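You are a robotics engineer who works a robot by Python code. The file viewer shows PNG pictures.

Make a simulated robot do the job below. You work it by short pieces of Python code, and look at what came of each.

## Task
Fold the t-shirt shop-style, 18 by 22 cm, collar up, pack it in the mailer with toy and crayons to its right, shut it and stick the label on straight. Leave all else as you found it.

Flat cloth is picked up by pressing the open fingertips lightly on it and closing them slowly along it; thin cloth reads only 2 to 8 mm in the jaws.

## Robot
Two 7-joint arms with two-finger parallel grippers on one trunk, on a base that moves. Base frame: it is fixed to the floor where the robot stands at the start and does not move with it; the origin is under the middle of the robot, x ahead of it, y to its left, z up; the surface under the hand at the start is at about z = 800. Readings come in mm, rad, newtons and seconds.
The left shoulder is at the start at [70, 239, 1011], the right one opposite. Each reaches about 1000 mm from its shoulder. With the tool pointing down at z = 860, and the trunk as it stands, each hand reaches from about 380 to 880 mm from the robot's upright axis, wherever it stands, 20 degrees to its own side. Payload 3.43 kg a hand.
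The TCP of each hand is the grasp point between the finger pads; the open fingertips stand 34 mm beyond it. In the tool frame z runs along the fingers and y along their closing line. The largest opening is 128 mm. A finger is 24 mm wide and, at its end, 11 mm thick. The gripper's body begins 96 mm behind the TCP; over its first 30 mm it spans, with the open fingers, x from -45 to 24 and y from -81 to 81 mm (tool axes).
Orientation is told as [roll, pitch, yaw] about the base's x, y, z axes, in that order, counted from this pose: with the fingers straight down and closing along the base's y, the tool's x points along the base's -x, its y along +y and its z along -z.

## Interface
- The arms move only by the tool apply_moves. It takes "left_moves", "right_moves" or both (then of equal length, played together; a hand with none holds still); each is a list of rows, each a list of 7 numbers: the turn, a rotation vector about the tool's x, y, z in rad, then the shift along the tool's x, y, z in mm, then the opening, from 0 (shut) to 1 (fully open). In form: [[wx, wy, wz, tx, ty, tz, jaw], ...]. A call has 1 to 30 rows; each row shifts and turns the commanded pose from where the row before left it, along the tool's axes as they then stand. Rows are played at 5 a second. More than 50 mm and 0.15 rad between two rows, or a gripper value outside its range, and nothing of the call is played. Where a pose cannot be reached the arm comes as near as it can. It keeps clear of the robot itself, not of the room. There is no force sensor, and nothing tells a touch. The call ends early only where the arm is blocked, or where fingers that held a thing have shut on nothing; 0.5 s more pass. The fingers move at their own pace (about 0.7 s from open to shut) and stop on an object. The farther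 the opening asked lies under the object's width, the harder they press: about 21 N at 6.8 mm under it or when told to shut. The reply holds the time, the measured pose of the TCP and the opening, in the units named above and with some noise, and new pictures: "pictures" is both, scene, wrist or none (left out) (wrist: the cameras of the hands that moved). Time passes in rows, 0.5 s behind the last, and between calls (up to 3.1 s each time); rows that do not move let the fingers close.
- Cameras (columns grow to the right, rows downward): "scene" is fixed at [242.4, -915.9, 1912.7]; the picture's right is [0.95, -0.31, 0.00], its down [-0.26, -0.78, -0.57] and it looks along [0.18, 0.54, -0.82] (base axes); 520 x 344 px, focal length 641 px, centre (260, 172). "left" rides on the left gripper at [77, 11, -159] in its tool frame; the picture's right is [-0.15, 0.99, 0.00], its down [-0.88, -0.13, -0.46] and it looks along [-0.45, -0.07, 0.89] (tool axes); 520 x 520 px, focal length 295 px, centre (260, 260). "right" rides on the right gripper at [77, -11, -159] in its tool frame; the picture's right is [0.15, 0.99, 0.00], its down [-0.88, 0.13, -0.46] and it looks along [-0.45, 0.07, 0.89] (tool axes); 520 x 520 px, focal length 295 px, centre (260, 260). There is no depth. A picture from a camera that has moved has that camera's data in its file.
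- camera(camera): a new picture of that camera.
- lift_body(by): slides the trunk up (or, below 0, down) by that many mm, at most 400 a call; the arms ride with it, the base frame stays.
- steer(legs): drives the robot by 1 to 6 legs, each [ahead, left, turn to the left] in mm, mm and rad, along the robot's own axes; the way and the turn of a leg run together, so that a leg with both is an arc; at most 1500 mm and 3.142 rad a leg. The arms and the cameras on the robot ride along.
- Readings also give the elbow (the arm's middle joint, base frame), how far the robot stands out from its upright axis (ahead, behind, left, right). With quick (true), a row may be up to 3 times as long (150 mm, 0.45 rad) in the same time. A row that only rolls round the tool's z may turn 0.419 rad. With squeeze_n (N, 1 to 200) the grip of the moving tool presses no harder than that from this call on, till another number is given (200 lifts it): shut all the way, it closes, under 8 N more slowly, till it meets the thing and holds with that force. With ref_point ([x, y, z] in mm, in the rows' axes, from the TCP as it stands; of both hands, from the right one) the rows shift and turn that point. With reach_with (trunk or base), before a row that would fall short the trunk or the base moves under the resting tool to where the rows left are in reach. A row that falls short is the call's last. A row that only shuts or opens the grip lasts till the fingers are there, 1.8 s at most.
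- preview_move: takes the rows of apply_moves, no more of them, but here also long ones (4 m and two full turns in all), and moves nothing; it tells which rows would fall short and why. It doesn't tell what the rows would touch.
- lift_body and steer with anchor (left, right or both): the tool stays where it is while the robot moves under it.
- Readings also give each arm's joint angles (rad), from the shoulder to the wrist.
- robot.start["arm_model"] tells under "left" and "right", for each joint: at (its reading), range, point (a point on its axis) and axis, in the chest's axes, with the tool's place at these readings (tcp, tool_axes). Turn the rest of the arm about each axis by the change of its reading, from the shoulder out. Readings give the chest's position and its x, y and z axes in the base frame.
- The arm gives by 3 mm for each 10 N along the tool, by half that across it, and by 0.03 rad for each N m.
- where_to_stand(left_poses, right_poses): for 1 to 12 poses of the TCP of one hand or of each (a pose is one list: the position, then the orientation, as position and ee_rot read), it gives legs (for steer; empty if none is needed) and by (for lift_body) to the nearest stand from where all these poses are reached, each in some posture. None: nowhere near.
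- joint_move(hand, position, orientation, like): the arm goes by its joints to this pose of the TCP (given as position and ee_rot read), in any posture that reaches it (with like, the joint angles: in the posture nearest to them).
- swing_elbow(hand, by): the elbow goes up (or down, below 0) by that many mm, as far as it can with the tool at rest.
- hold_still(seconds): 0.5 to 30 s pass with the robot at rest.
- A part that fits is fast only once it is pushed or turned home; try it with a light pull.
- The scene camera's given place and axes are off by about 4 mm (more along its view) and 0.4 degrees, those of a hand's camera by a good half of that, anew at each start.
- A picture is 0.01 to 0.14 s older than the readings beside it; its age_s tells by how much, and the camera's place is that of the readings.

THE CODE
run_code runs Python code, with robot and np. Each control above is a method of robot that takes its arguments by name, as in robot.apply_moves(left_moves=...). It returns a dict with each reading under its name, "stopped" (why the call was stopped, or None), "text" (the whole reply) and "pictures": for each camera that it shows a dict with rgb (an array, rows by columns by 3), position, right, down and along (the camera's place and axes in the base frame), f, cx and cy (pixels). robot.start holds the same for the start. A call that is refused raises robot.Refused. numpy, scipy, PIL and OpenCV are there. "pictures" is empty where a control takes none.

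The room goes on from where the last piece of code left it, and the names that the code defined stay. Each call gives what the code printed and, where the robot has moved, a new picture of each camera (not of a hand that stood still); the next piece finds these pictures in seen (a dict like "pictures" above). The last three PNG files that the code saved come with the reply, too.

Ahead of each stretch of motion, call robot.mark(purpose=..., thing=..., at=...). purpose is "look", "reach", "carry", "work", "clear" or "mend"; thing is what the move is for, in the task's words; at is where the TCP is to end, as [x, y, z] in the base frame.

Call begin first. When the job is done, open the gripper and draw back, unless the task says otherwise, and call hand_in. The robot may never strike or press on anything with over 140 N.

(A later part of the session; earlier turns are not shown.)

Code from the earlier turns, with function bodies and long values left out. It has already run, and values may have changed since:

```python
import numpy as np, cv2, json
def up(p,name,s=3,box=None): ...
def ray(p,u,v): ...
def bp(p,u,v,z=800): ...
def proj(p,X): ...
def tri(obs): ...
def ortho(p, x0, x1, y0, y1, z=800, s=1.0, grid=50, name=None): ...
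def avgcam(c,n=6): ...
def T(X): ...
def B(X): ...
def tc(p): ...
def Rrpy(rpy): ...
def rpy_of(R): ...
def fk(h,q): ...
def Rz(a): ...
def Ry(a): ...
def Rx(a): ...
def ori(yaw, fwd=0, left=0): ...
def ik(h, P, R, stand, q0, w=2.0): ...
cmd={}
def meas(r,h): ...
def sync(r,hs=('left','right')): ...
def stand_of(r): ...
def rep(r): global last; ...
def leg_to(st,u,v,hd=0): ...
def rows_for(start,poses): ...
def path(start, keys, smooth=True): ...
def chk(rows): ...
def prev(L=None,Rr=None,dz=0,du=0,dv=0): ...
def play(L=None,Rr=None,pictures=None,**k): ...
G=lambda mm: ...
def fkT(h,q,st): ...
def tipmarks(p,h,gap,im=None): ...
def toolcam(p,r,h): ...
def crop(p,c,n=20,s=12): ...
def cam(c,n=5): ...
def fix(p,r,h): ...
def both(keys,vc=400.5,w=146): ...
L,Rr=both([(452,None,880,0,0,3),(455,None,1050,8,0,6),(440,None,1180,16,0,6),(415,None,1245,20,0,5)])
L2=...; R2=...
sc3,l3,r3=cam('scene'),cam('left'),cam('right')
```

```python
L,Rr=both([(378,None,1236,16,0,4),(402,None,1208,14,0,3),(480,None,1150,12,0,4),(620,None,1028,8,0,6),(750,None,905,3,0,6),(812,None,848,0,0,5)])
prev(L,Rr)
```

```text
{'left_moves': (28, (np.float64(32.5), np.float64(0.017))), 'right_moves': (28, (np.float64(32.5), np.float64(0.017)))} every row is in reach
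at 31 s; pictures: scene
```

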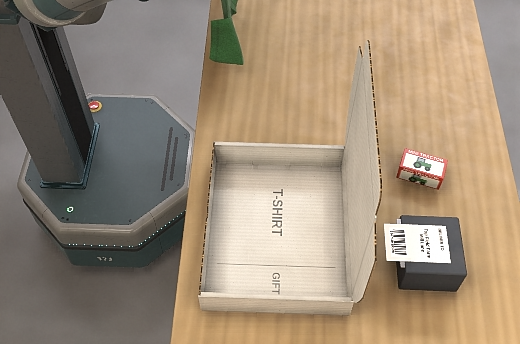

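```python
robot.mark(purpose='work',thing='t-shirt (lay face down)',at=B([812,546.5,848]).tolist())
r=play(L[:15],Rr[:15])
```

```text
t 35.2 stopped: None stand [  32.12   398.367   -0.001 1111.   ]
  left [ 572.   547.4 1070.3] err [-1.2  0.9 -0. ] rot err [-0.004 -0.001 -0.   ] gap 3.8 elbow [ 420.  868. 1277.] q [ 2.05  0.64 -1.65  1.98 -1.3   1.57 -0.24]
  right [ 573.6  254.7 1069.2] err [ 0.5  0.2 -1.1] rot err [-0.002  0.002  0.002] gap 5.8 elbow [ 434.  -65. 1256.] q [ 1.98  0.62 -1.55  1.97 -1.33  1.64 -0.22]
at 35 s; pictures: scene, right, left
```

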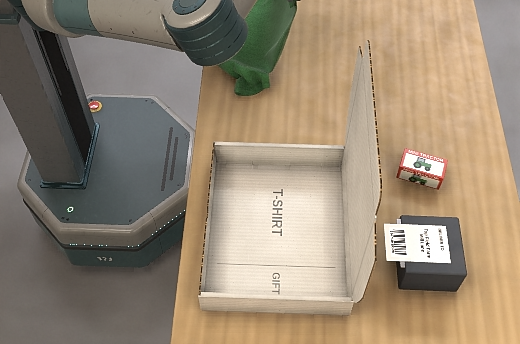

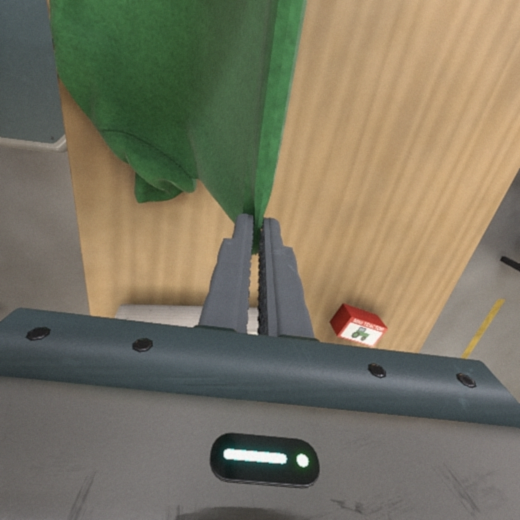

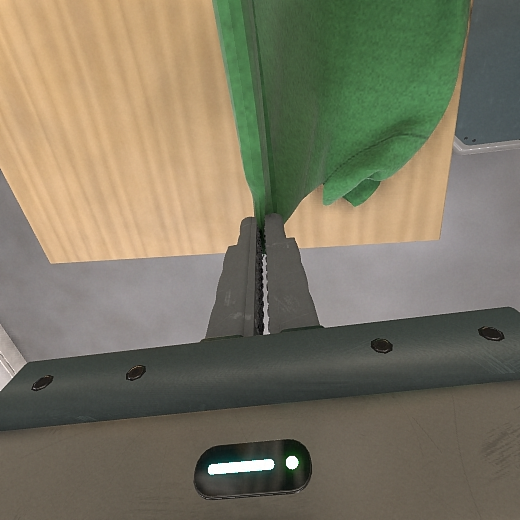

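```python
sc4,l4,r4=cam('scene'),cam('left'),cam('right')
a=ortho(l4,330,700,380,720,z=803,s=2.5);b=ortho(r4,330,700,80,420,z=803,s=2.5);up(np.hstack([a,b]),'a.png',1)
up(sc4,'b.png',8,(190,0,310,110));up(np.hstack([l4['rgb'][100:240,300:460],r4['rgb'][100:240,70:230]]),'c.png',5)
```

```text
at 35 s; pictures: a.png, b.png, c.png
```

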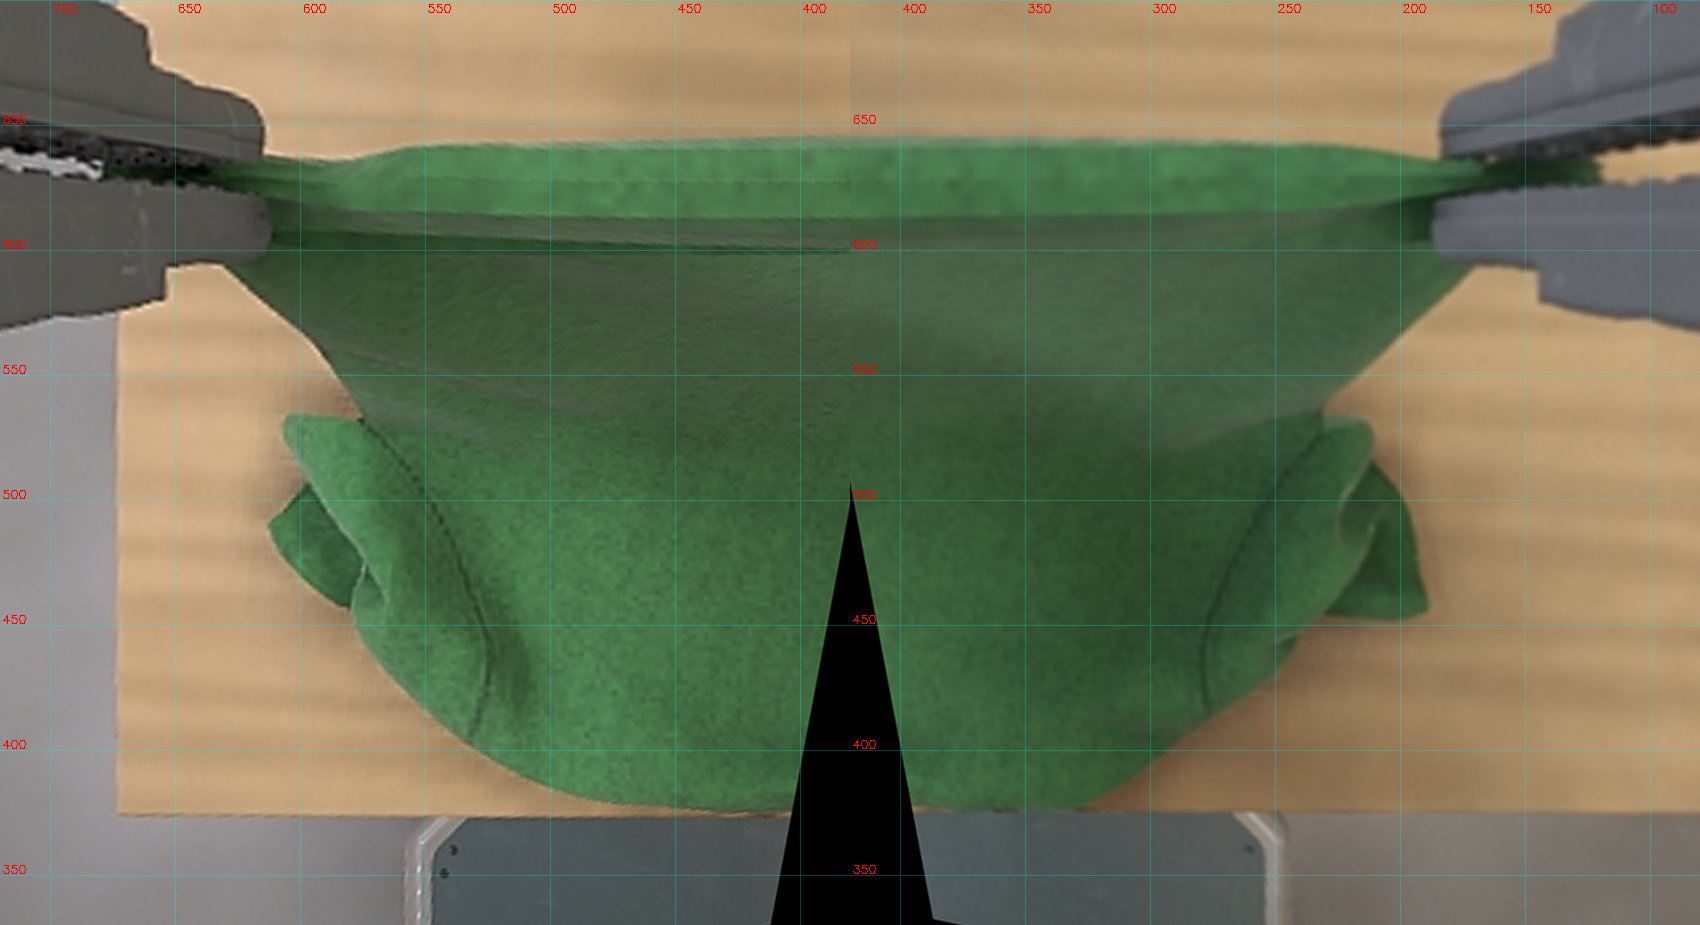

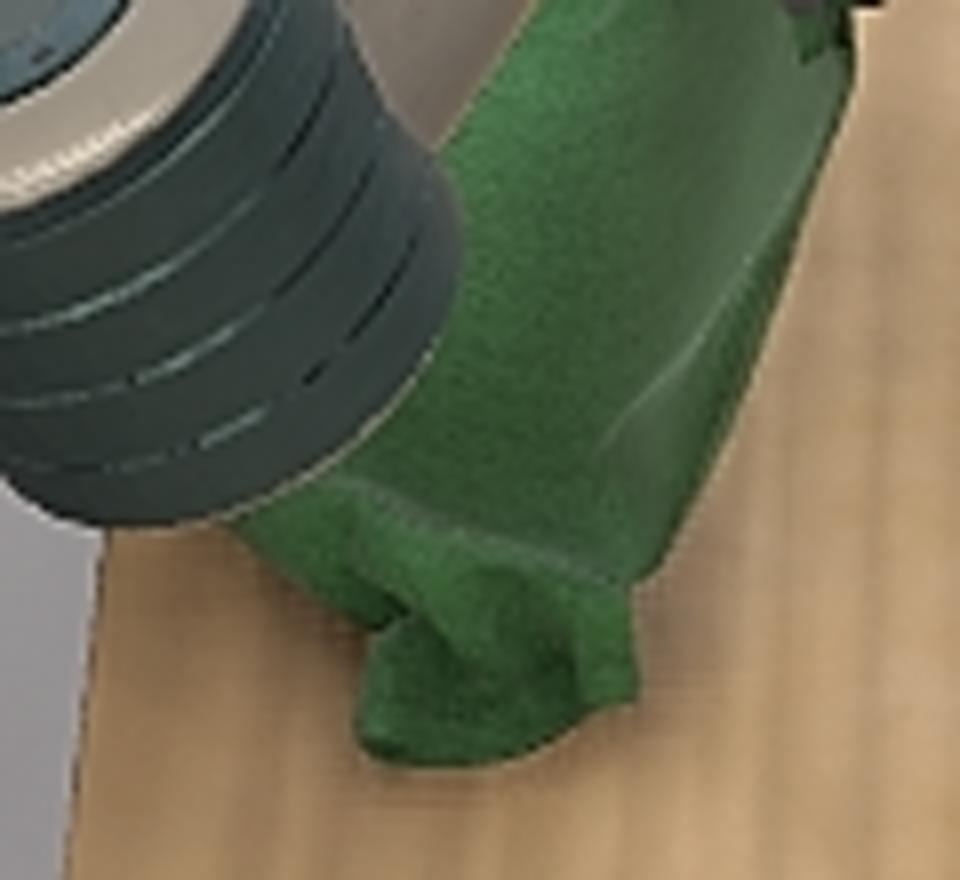

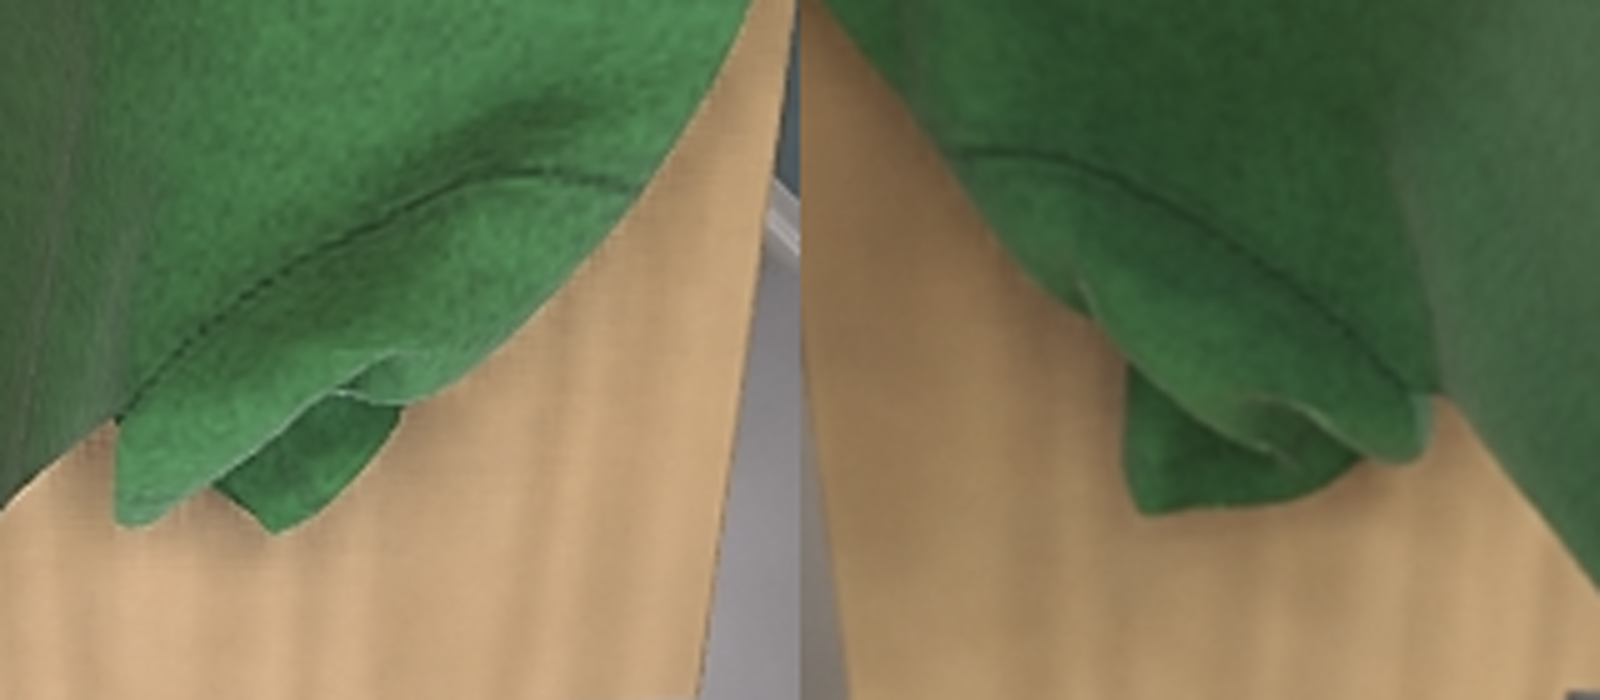

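```python
L,Rr=both([(640,None,1085,8,0,4),(715,None,1060,6,0,4)])
r=play(L,Rr)
```

```text
t 38.2 stopped: None stand [  32.881  398.323   -0.001 1109.9  ]
  left [ 713.2  547.4 1060.1] err [-1.8  0.9  0.1] rot err [-0.005 -0.003  0.006] gap 3.8 elbow [ 467.  805. 1252.] q [ 1.95  0.48 -1.68  1.45 -1.34  1.61 -0.6 ]
  right [ 715.2  254.2 1058.7] err [ 0.2 -0.3 -1.3] rot err [-0.     0.002  0.   ] gap 5.8 elbow [ 475.   -4. 1235.] q [ 1.89  0.46 -1.59  1.43 -1.39  1.67 -0.6 ]
at 38 s; pictures: scene, right, left
```

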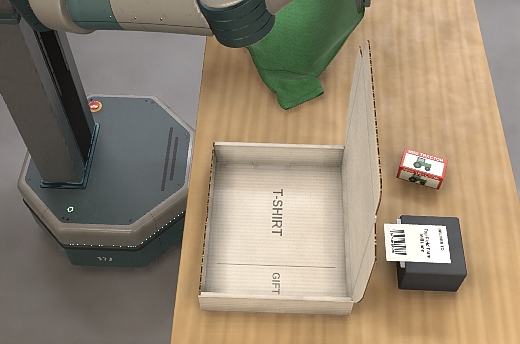

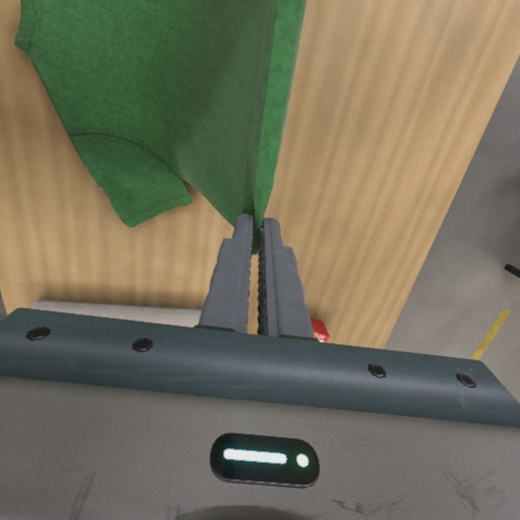

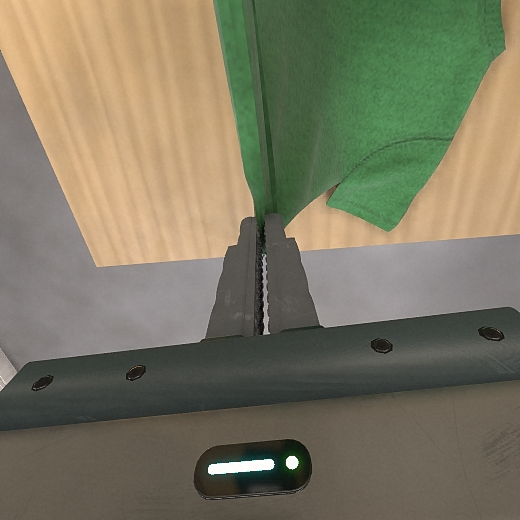

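```python
l4,r4=cam('left',3),cam('right',3)
def pair(l,r,x0,x1,z=802.5,s=2.0,name='a.png',vm=400):
    a=ortho(l,x0,x1,vm,720,z=z,s=s);b=ortho(r,x0,x1,80,vm,z=z,s=s);up(np.hstack([a,b]),name,1)
pair(l4,r4,350,800)
print(bp(l4,505,50,802),bp(r4,15,44,802))
L,Rr=both([(775,None,955,6,0,5),(818,None,875,5,0,4),(836,None,845,5,0,3)])
prev(L,Rr)
```

```text
[459.772 450.875 802.   ] [462.292 352.202 802.   ]
{'left_moves': (12, (np.float64(25.0), np.float64(0.004))), 'right_moves': (12, (np.float64(25.0), np.float64(0.004)))} every row is in reach
at 38 s; pictures: scene, a.png
```

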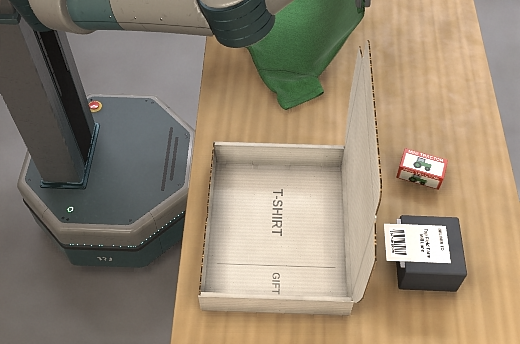

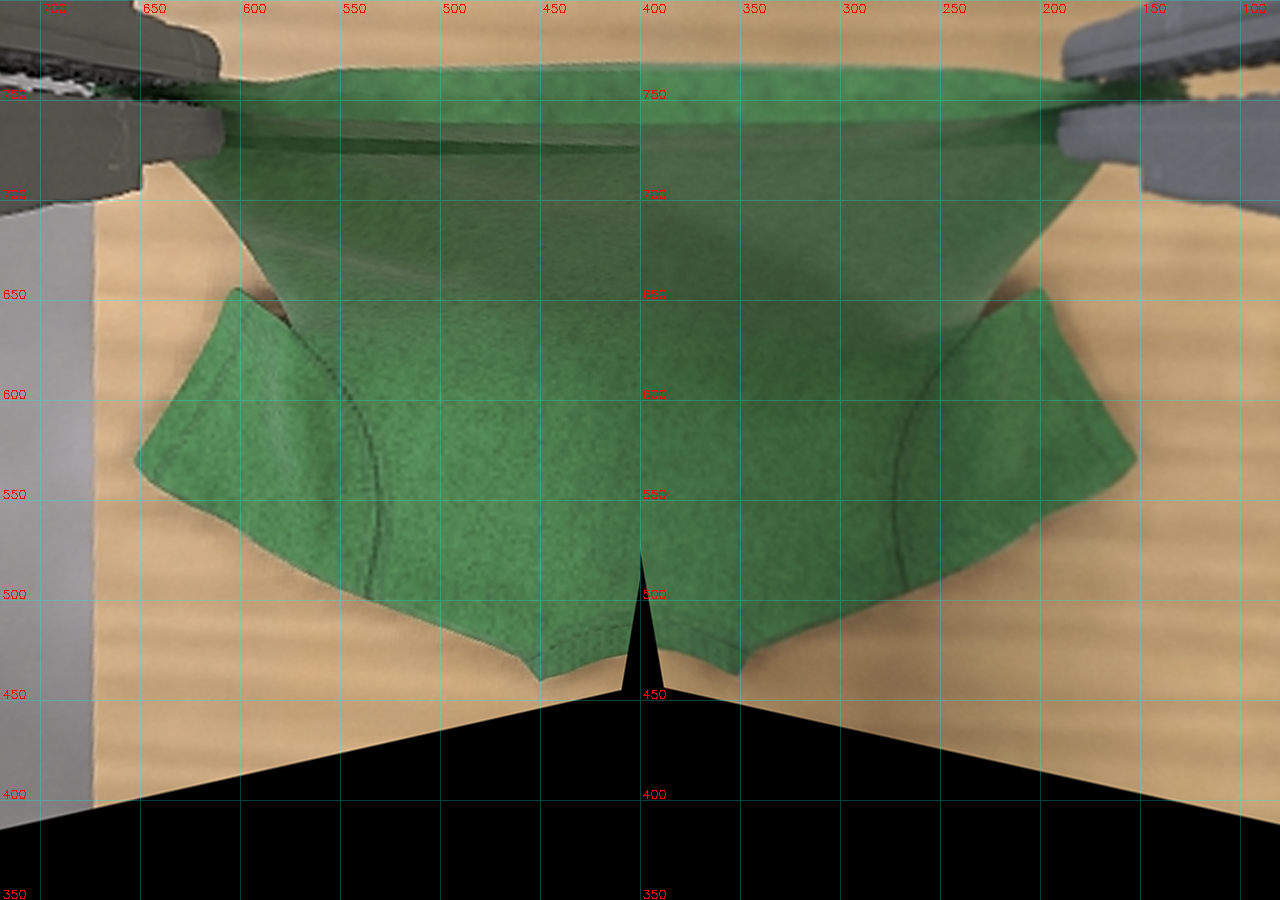

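```python
L,Rr=both([(780,None,960,7,0,5),(830,None,878,8,0,4),(851,None,846,9,0,3),(868,None,850,12,G(35),3),(888,None,858,15,G(55),3)])
prev(L,Rr)
robot.mark(purpose='work',thing='t-shirt (lay face down)',at=B([888,546.5,858]).tolist())
r=play(L,Rr)
```

```text
{'left_moves': (18, (np.float64(26.4), np.float64(0.017))), 'right_moves': (18, (np.float64(26.4), np.float64(0.017)))} every row is in reach
t 43.0 stopped: None stand [  33.829  398.348   -0.001 1110.9  ]
  left [886.3 547.  858.1] err [-1.7  0.5  0.1] rot err [0.004 0.004 0.002] gap 54.7 elbow [ 522.  704. 1122.] q [ 1.61  0.23 -1.76  0.82 -1.57  1.25 -0.95]
  right [887.6 254.7 856.9] err [-0.4  0.2 -1.1] rot err [ 0.003 -0.     0.002] gap 55.0 elbow [ 523.   96. 1110.] q [ 1.58  0.22 -1.67  0.81 -1.65  1.28 -0.96]
at 43 s; pictures: scene, right, left
```

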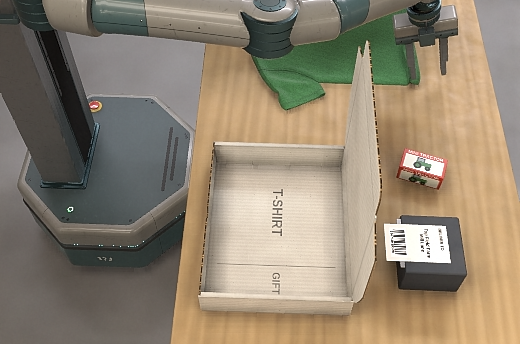

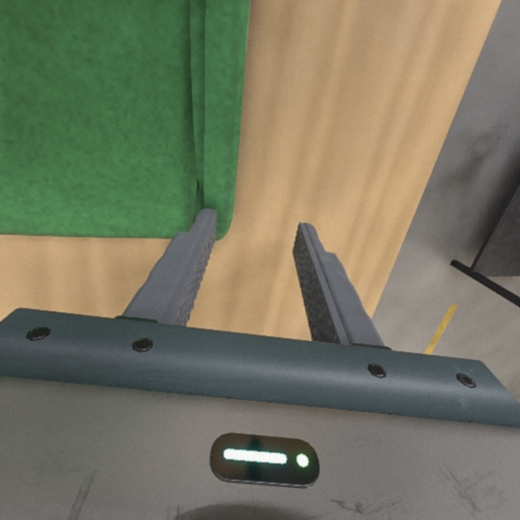

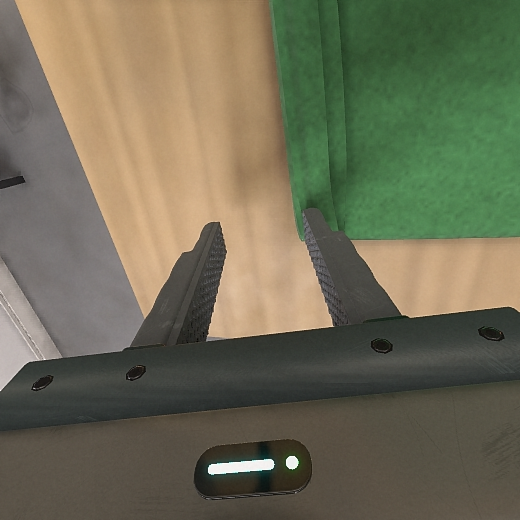

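```python
l5,r5,sc5=cam('left'),cam('right'),cam('scene')
pair(l5,r5,700,1000,z=808,s=2.5)
up(sc5,'b.png',8,(340,20,460,120));up(np.hstack([l5['rgb'][130:270,250:390],r5['rgb'][130:270,130:270]]),'c.png',5)
```

```text
at 43 s; pictures: a.png, b.png, c.png
```

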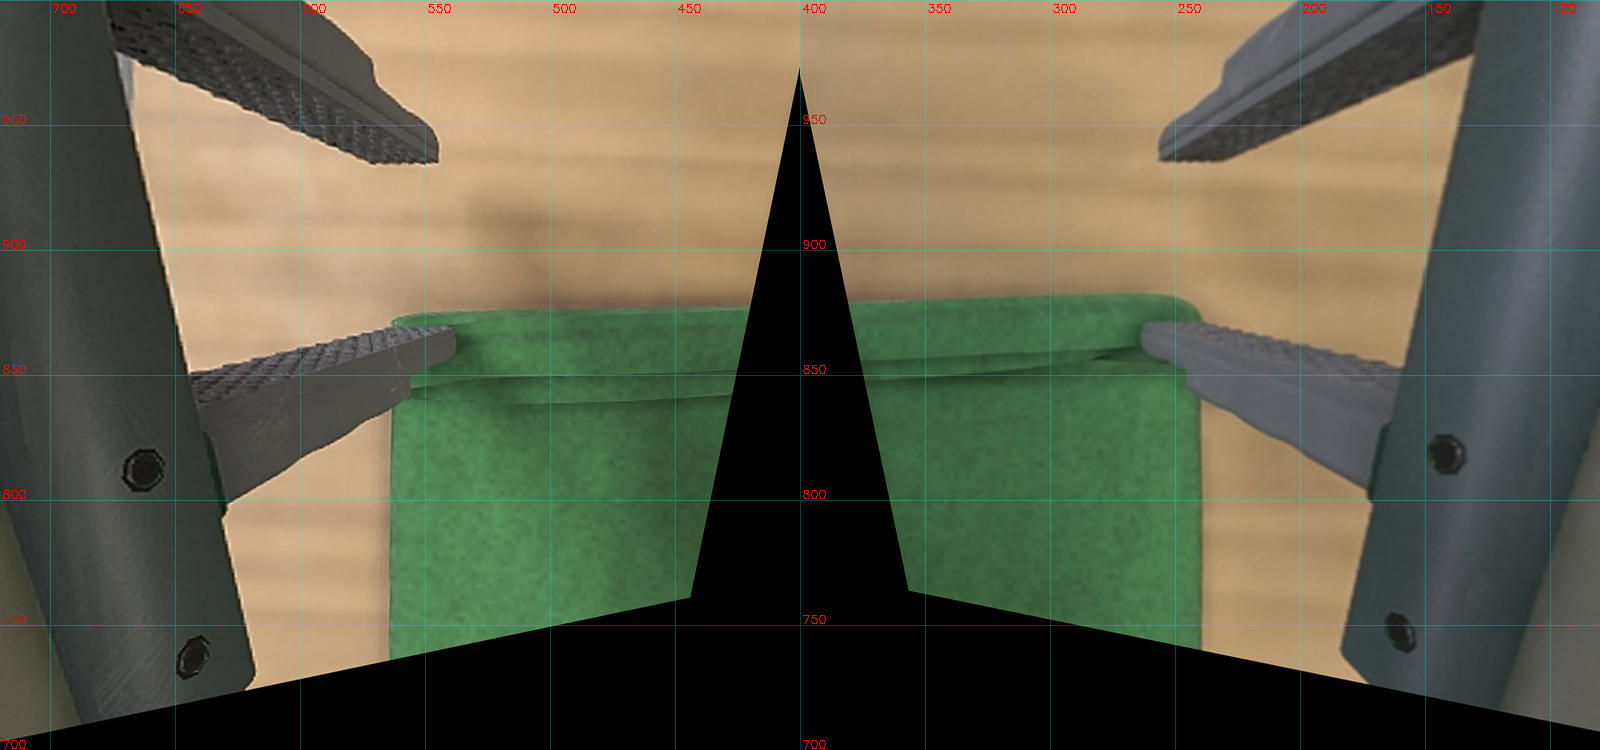

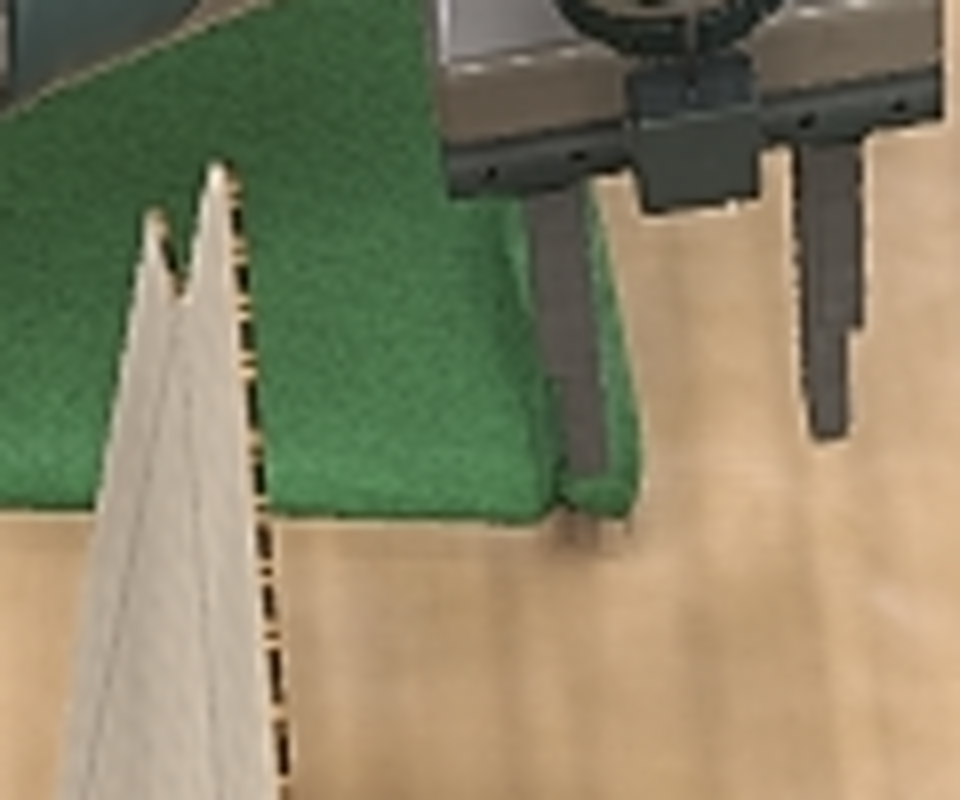

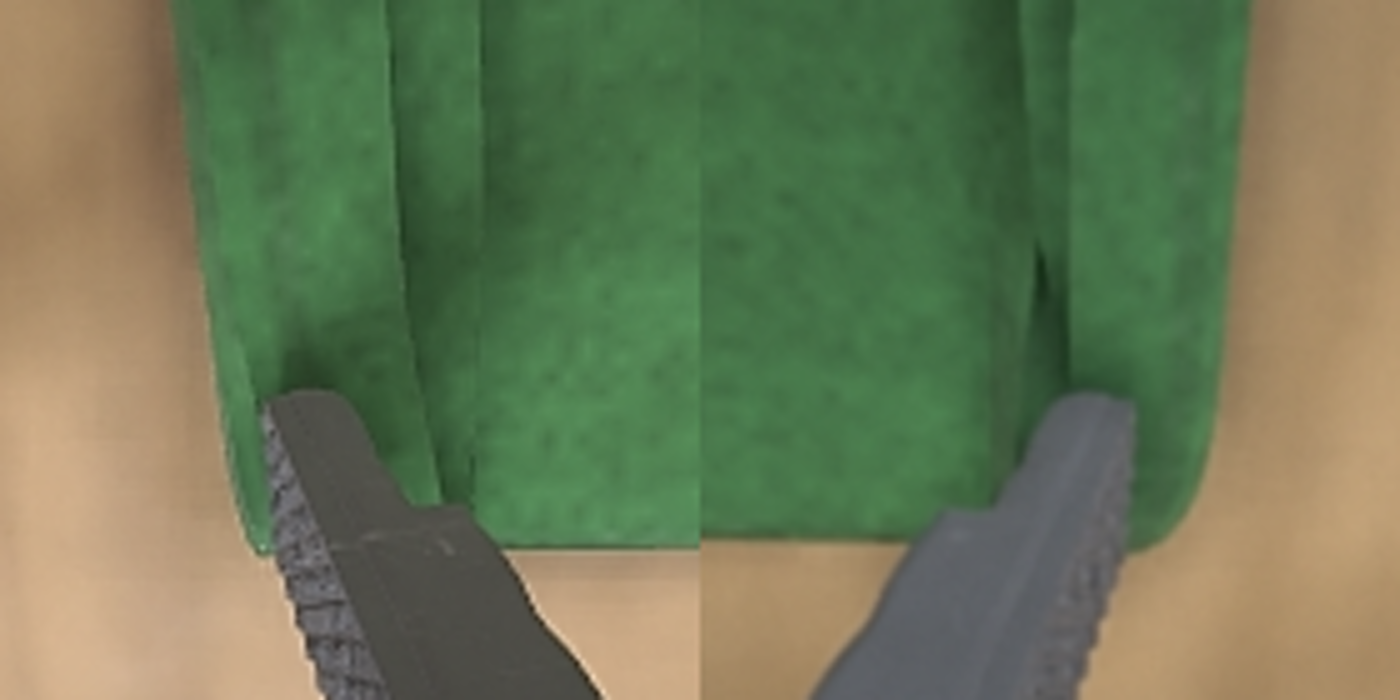

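```python
L,Rr=both([(900,None,851,17,G(38),3),(920,None,847,19,G(24),4),(922,None,890,19,G(40),3)])
prev(L,Rr)
robot.mark(purpose='work',thing='t-shirt hem (smooth out)',at=B([922,546.5,890]).tolist())
r=play(L,Rr)
```

```text
{'left_moves': (10, (np.float64(20.4), np.float64(0.012))), 'right_moves': (10, (np.float64(20.4), np.float64(0.012)))} every row is in reach
t 46.5 stopped: None stand [  33.923  398.382   -0.001 1110.9  ]
  left [920.5 547.5 890.6] err [-1.5  1.   0.6] rot err [-0.005 -0.003  0.001] gap 40.0 elbow [ 525.  679. 1131.] q [ 1.63  0.17 -1.74  0.67 -1.57  1.22 -1.04]
  right [921.7 254.  888.8] err [-0.3 -0.5 -1.2] rot err [-0.002 -0.     0.002] gap 40.0 elbow [ 526.  126. 1122.] q [ 1.6   0.15 -1.66  0.64 -1.65  1.25 -1.06]
at 47 s; pictures: scene, right, left
```

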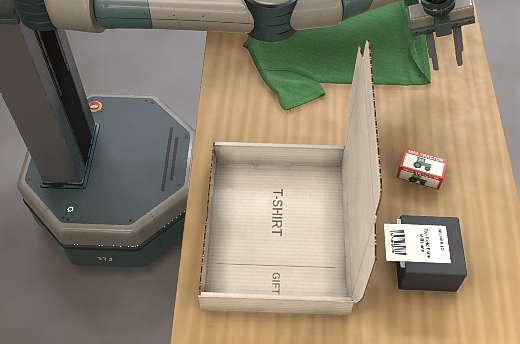

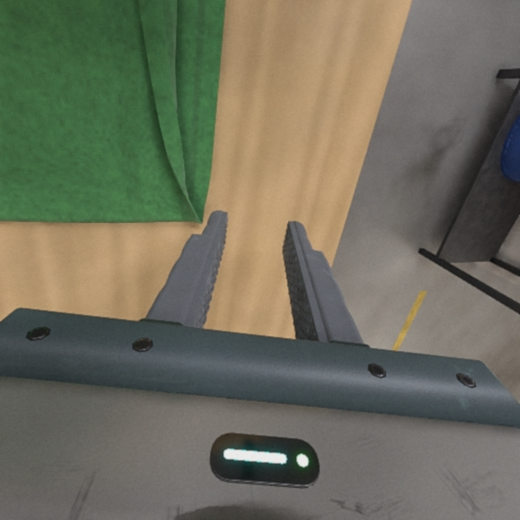

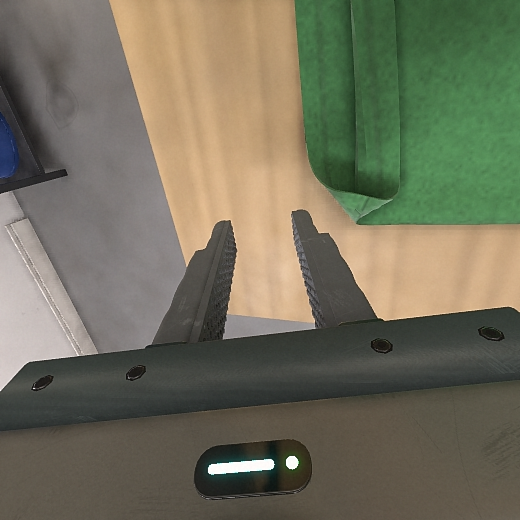

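```python
l6,r6,sc6=cam('left'),cam('right'),cam('scene')
pair(l6,r6,700,1000,z=806,s=2.5)
up(sc6,'b.png',8,(340,0,460,110));up(np.hstack([l6['rgb'][0:240,280:420],r6['rgb'][0:240,110:250]]),'c.png',5)
```

```text
at 47 s; pictures: a.png, b.png, c.png
```

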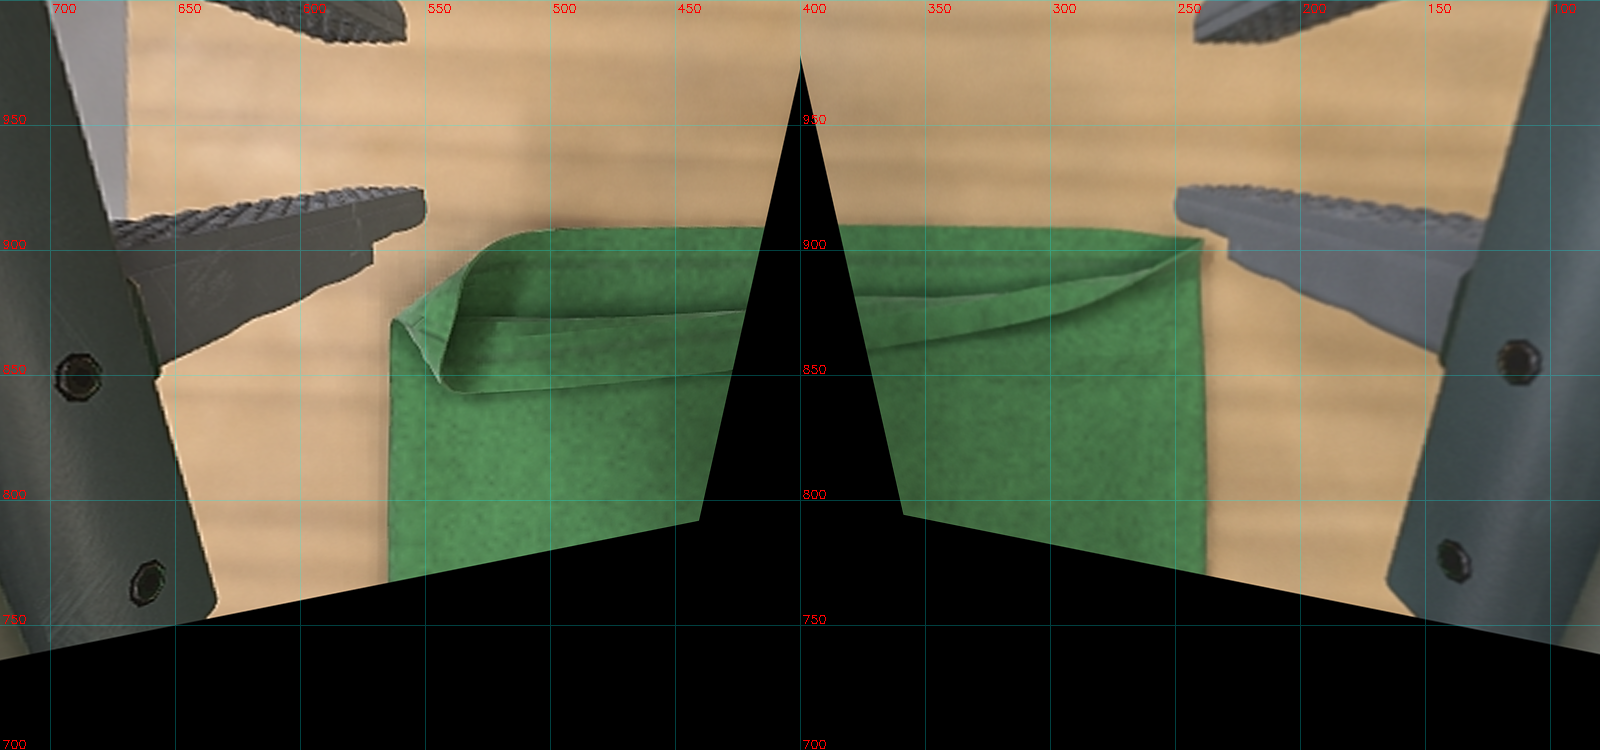

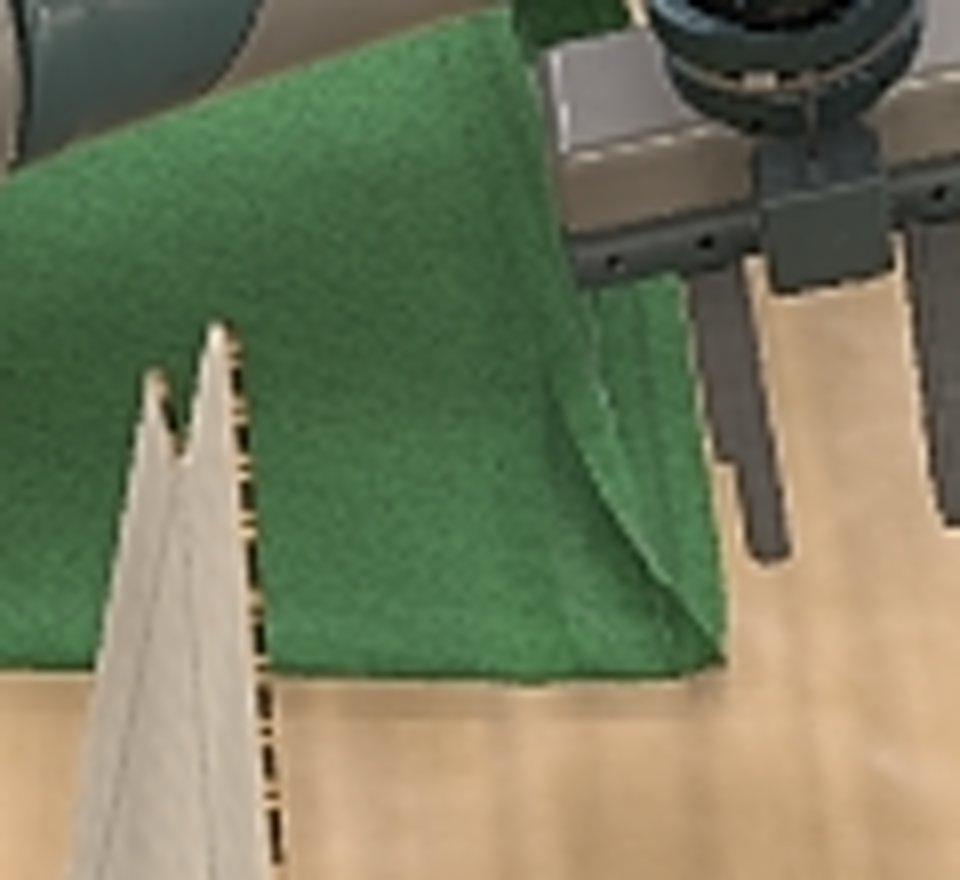

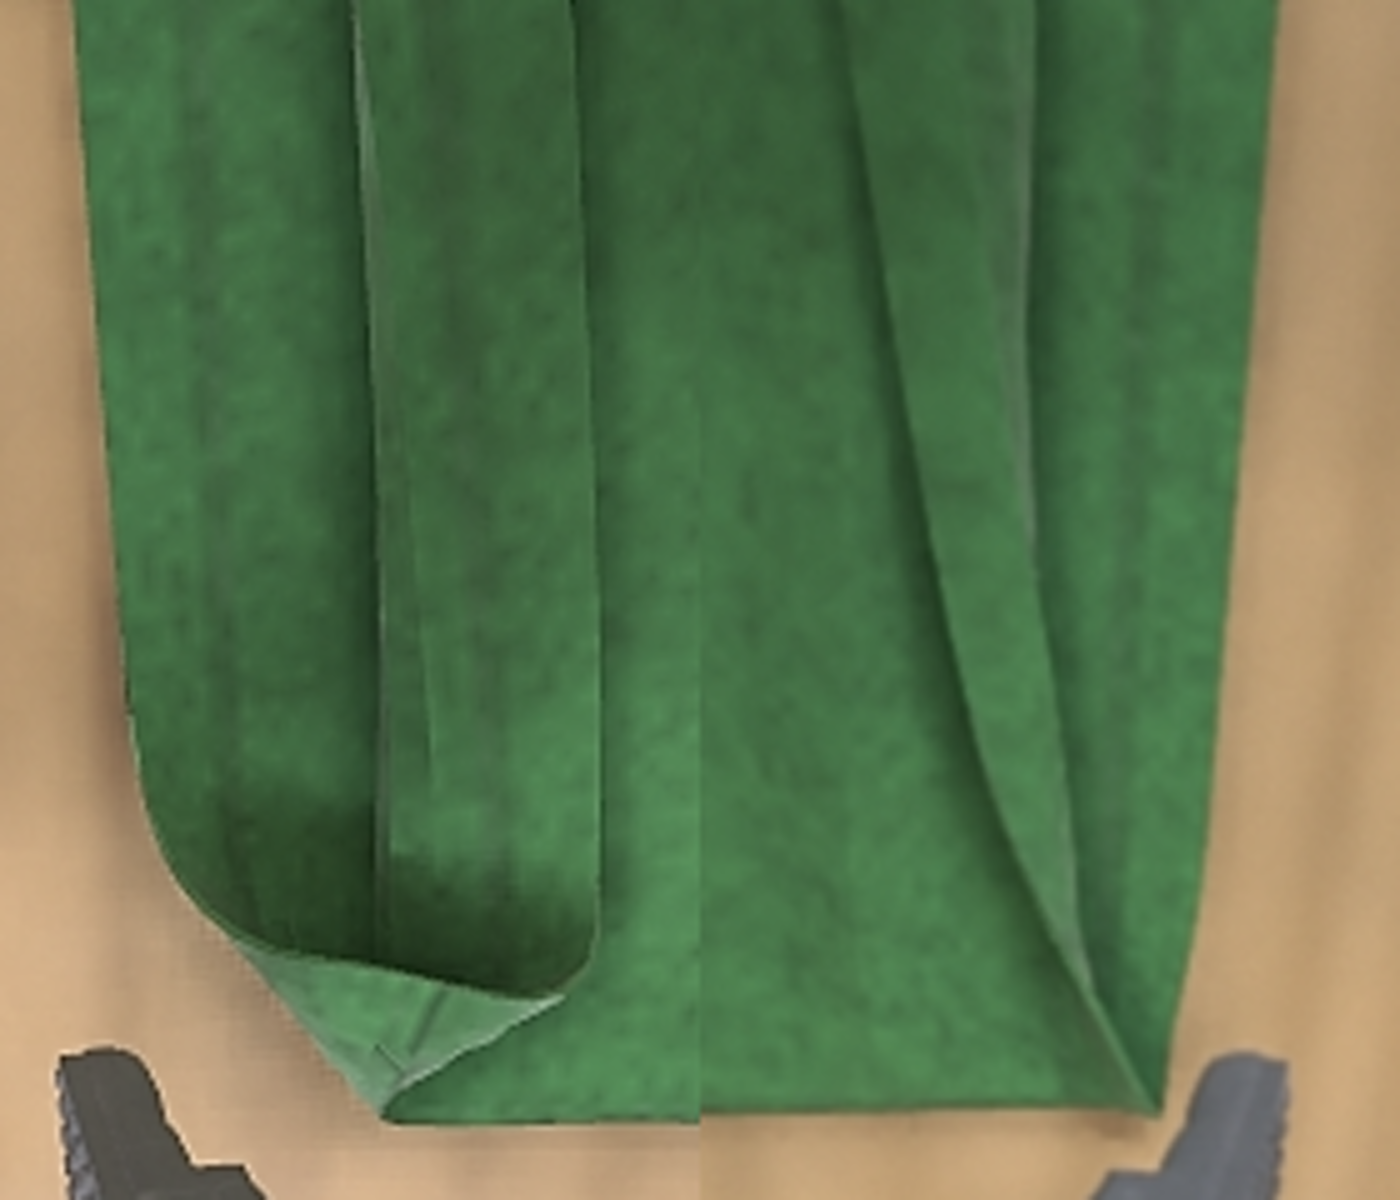

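```python
oL,oR=ori(90,17),ori(-90,17)
L=path(cmd['left'],[((850,534,882),oL,G(10),3),((812,528,862),None,0,2),((815,529,841),None,0,2),((860,542,840.5),None,0,4),((908,558,840.5),ori(90,19),0,4),((915,556,885),None,0,3)])
Rr=path(cmd['right'],[((860,292,882),oR,G(10),3),((826,298,862),None,0,2),((829,298,841),None,0,2),((868,296,840.5),None,0,4),((908,292,840.5),ori(-90,19),0,4),((915,280,885),None,0,3)])
prev(L,Rr)
robot.mark(purpose='mend',thing='t-shirt hem (smooth out the cuff)',at=B([908,558,840.5]).tolist())
r=play(L,Rr)
```

```text
{'left_moves': (18, (np.float64(26.4), np.float64(0.012))), 'right_moves': (18, (np.float64(27.8), np.float64(0.012)))} every row is in reach
t 50.6 stopped: None stand [  33.573  398.468   -0.001 1110.6  ]
  left [912.9 557.1 885.3] err [-2.1  1.1  0.3] rot err [-0.002 -0.001 -0.001] gap 0.0 elbow [ 523.  698. 1132.] q [ 1.64  0.22 -1.76  0.75 -1.57  1.2  -1.01]
  right [914.8 279.4 883.8] err [-0.2 -0.6 -1.2] rot err [0.003 0.006 0.002] gap 0.0 elbow [ 526.  136. 1122.] q [ 1.6   0.13 -1.68  0.66 -1.64  1.25 -1.01]
at 51 s; pictures: scene, right, left
```

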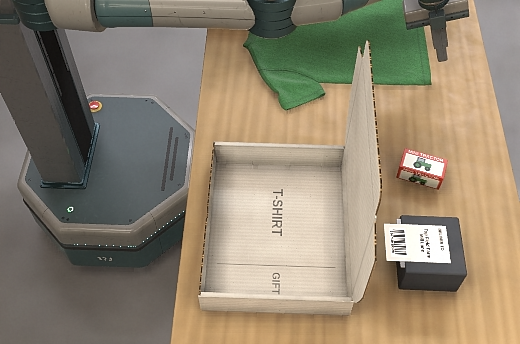

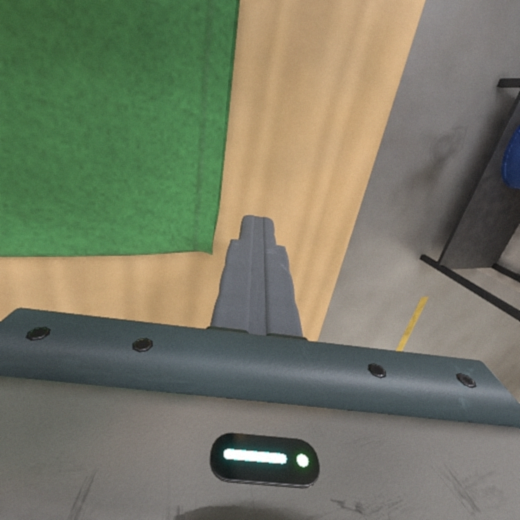

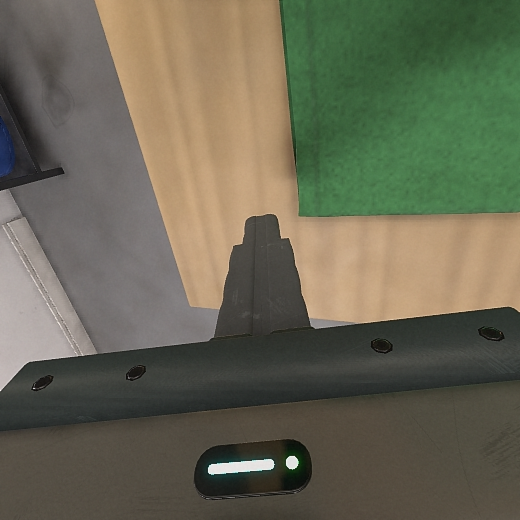

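```python
l7,r7,sc7=cam('left'),cam('right'),cam('scene')
pair(l7,r7,700,1000,z=803,s=2.5)
ortho(sc7,400,1000,50,600,z=803,s=2,name='b.png')
print(bp(l7,299,216,803),bp(r7,212,253,803))
```

```text
[910.274 564.136 803.   ] [906.835 237.901 803.   ]
at 51 s; pictures: a.png, b.png
```

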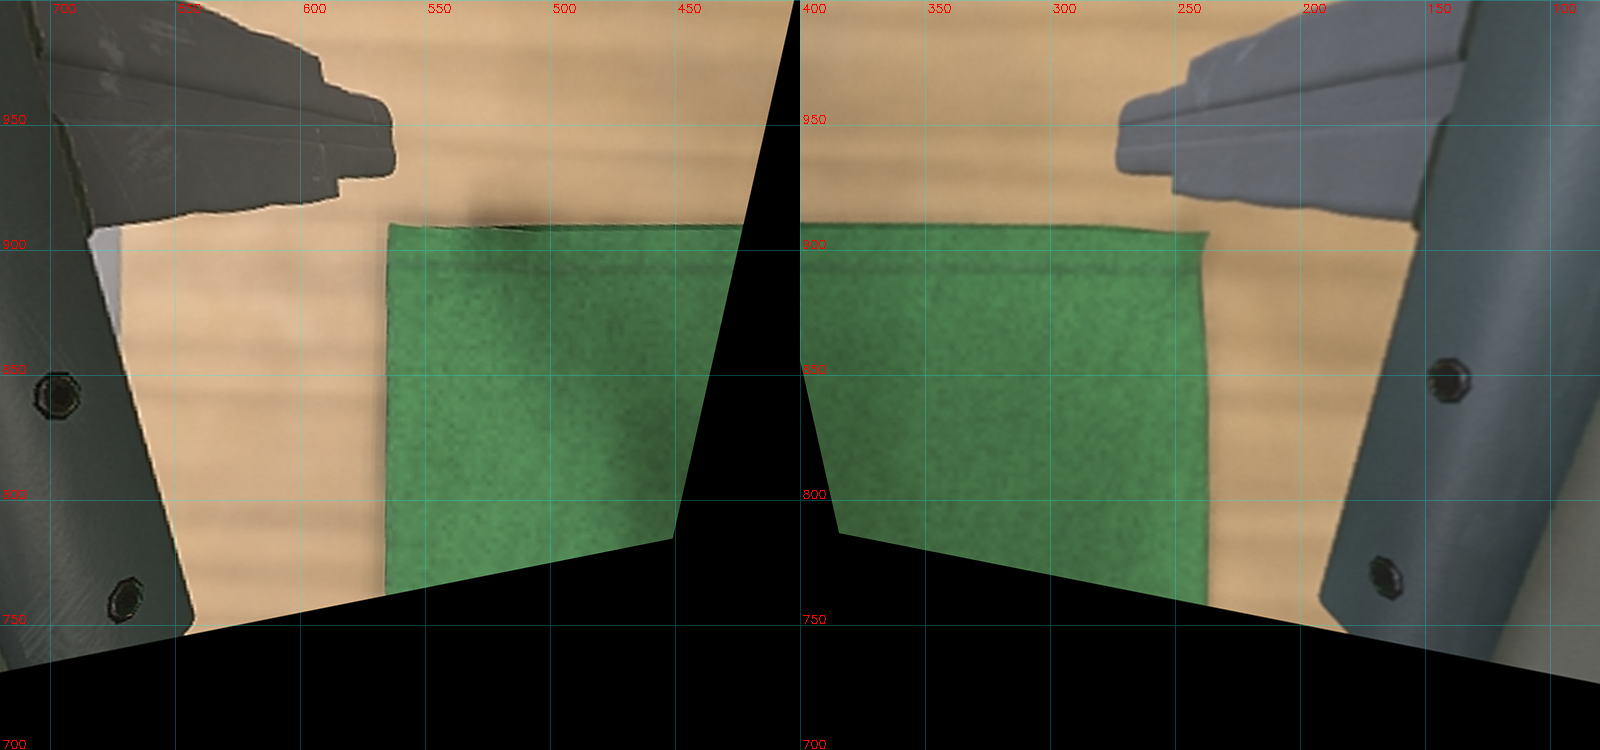

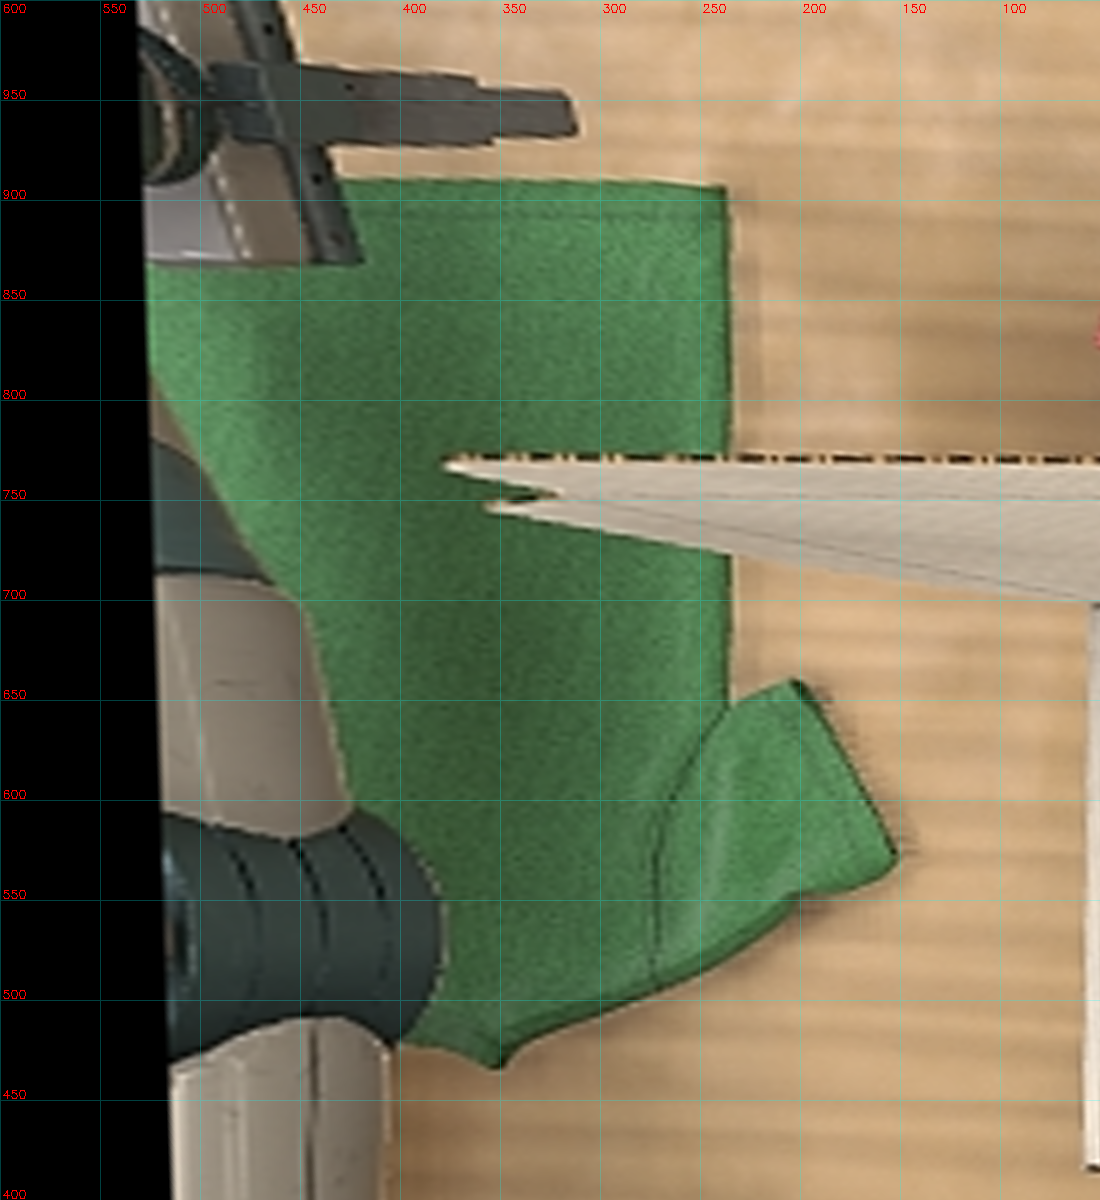

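```python
VC=400.5
def tcp(tip,R): return np.array(tip,float)-34*R[:,2]
def tipkeys(ks): return [(tcp(p,R),R,j) for p,R,j in ks]
for du in (60,85):
  for ff,fn in ((20,10),(25,20)):
    oF,oN0,oN=ori(0,ff),ori(0,5),ori(0,fn)
    L=tipkeys([((900,450,900),ori(45,ff),.3),((885,254,850),oF,.3),((885,254,805),oF,.3),((885,310,840),oF,0),((885,345,815),oF,0),((885,380,870),oF,.3),((700,560,900),oN,.3),((590,622,805),oN0,.3),((590,490,900),oN,0),((590,380,815),oN,0)])
    Rr=tipkeys([((750,200,900),ori(-45,ff),.3),((590,180,850),oN0,.3),((590,180,805),oN0,.3),((590,310,900),oN,0),((590,420,815),oN,0),((590,350,900),oN,.3),((750,350,900),oF,.3),((885,547,805),oF,.3),((885,490,840),oF,0),((885,455,815),oF,0)])
    print(du,ff,fn);prev(L,Rr,du=du)
```

```text
60 20 10
{'left_moves': (10, (np.float64(256.0), np.float64(0.786))), 'right_moves': (10, (np.float64(257.0), np.float64(0.826)))} every row is in reach
60 25 20
{'left_moves': (10, (np.float64(258.0), np.float64(0.792))), 'right_moves': (10, (np.float64(257.0), np.float64(0.856)))} every row is in reach
85 20 10
{'left_moves': (10, (np.float64(256.0), np.float64(0.786))), 'right_moves': (10, (np.float64(277.6), np.float64(0.826)))} every row is in reach
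85 25 20
{'left_moves': (10, (np.float64(258.0), np.float64(0.792))), 'right_moves': (10, (np.float64(280.0), np.float64(0.856)))} every row is in reach
at 51 s; pictures: scene
```

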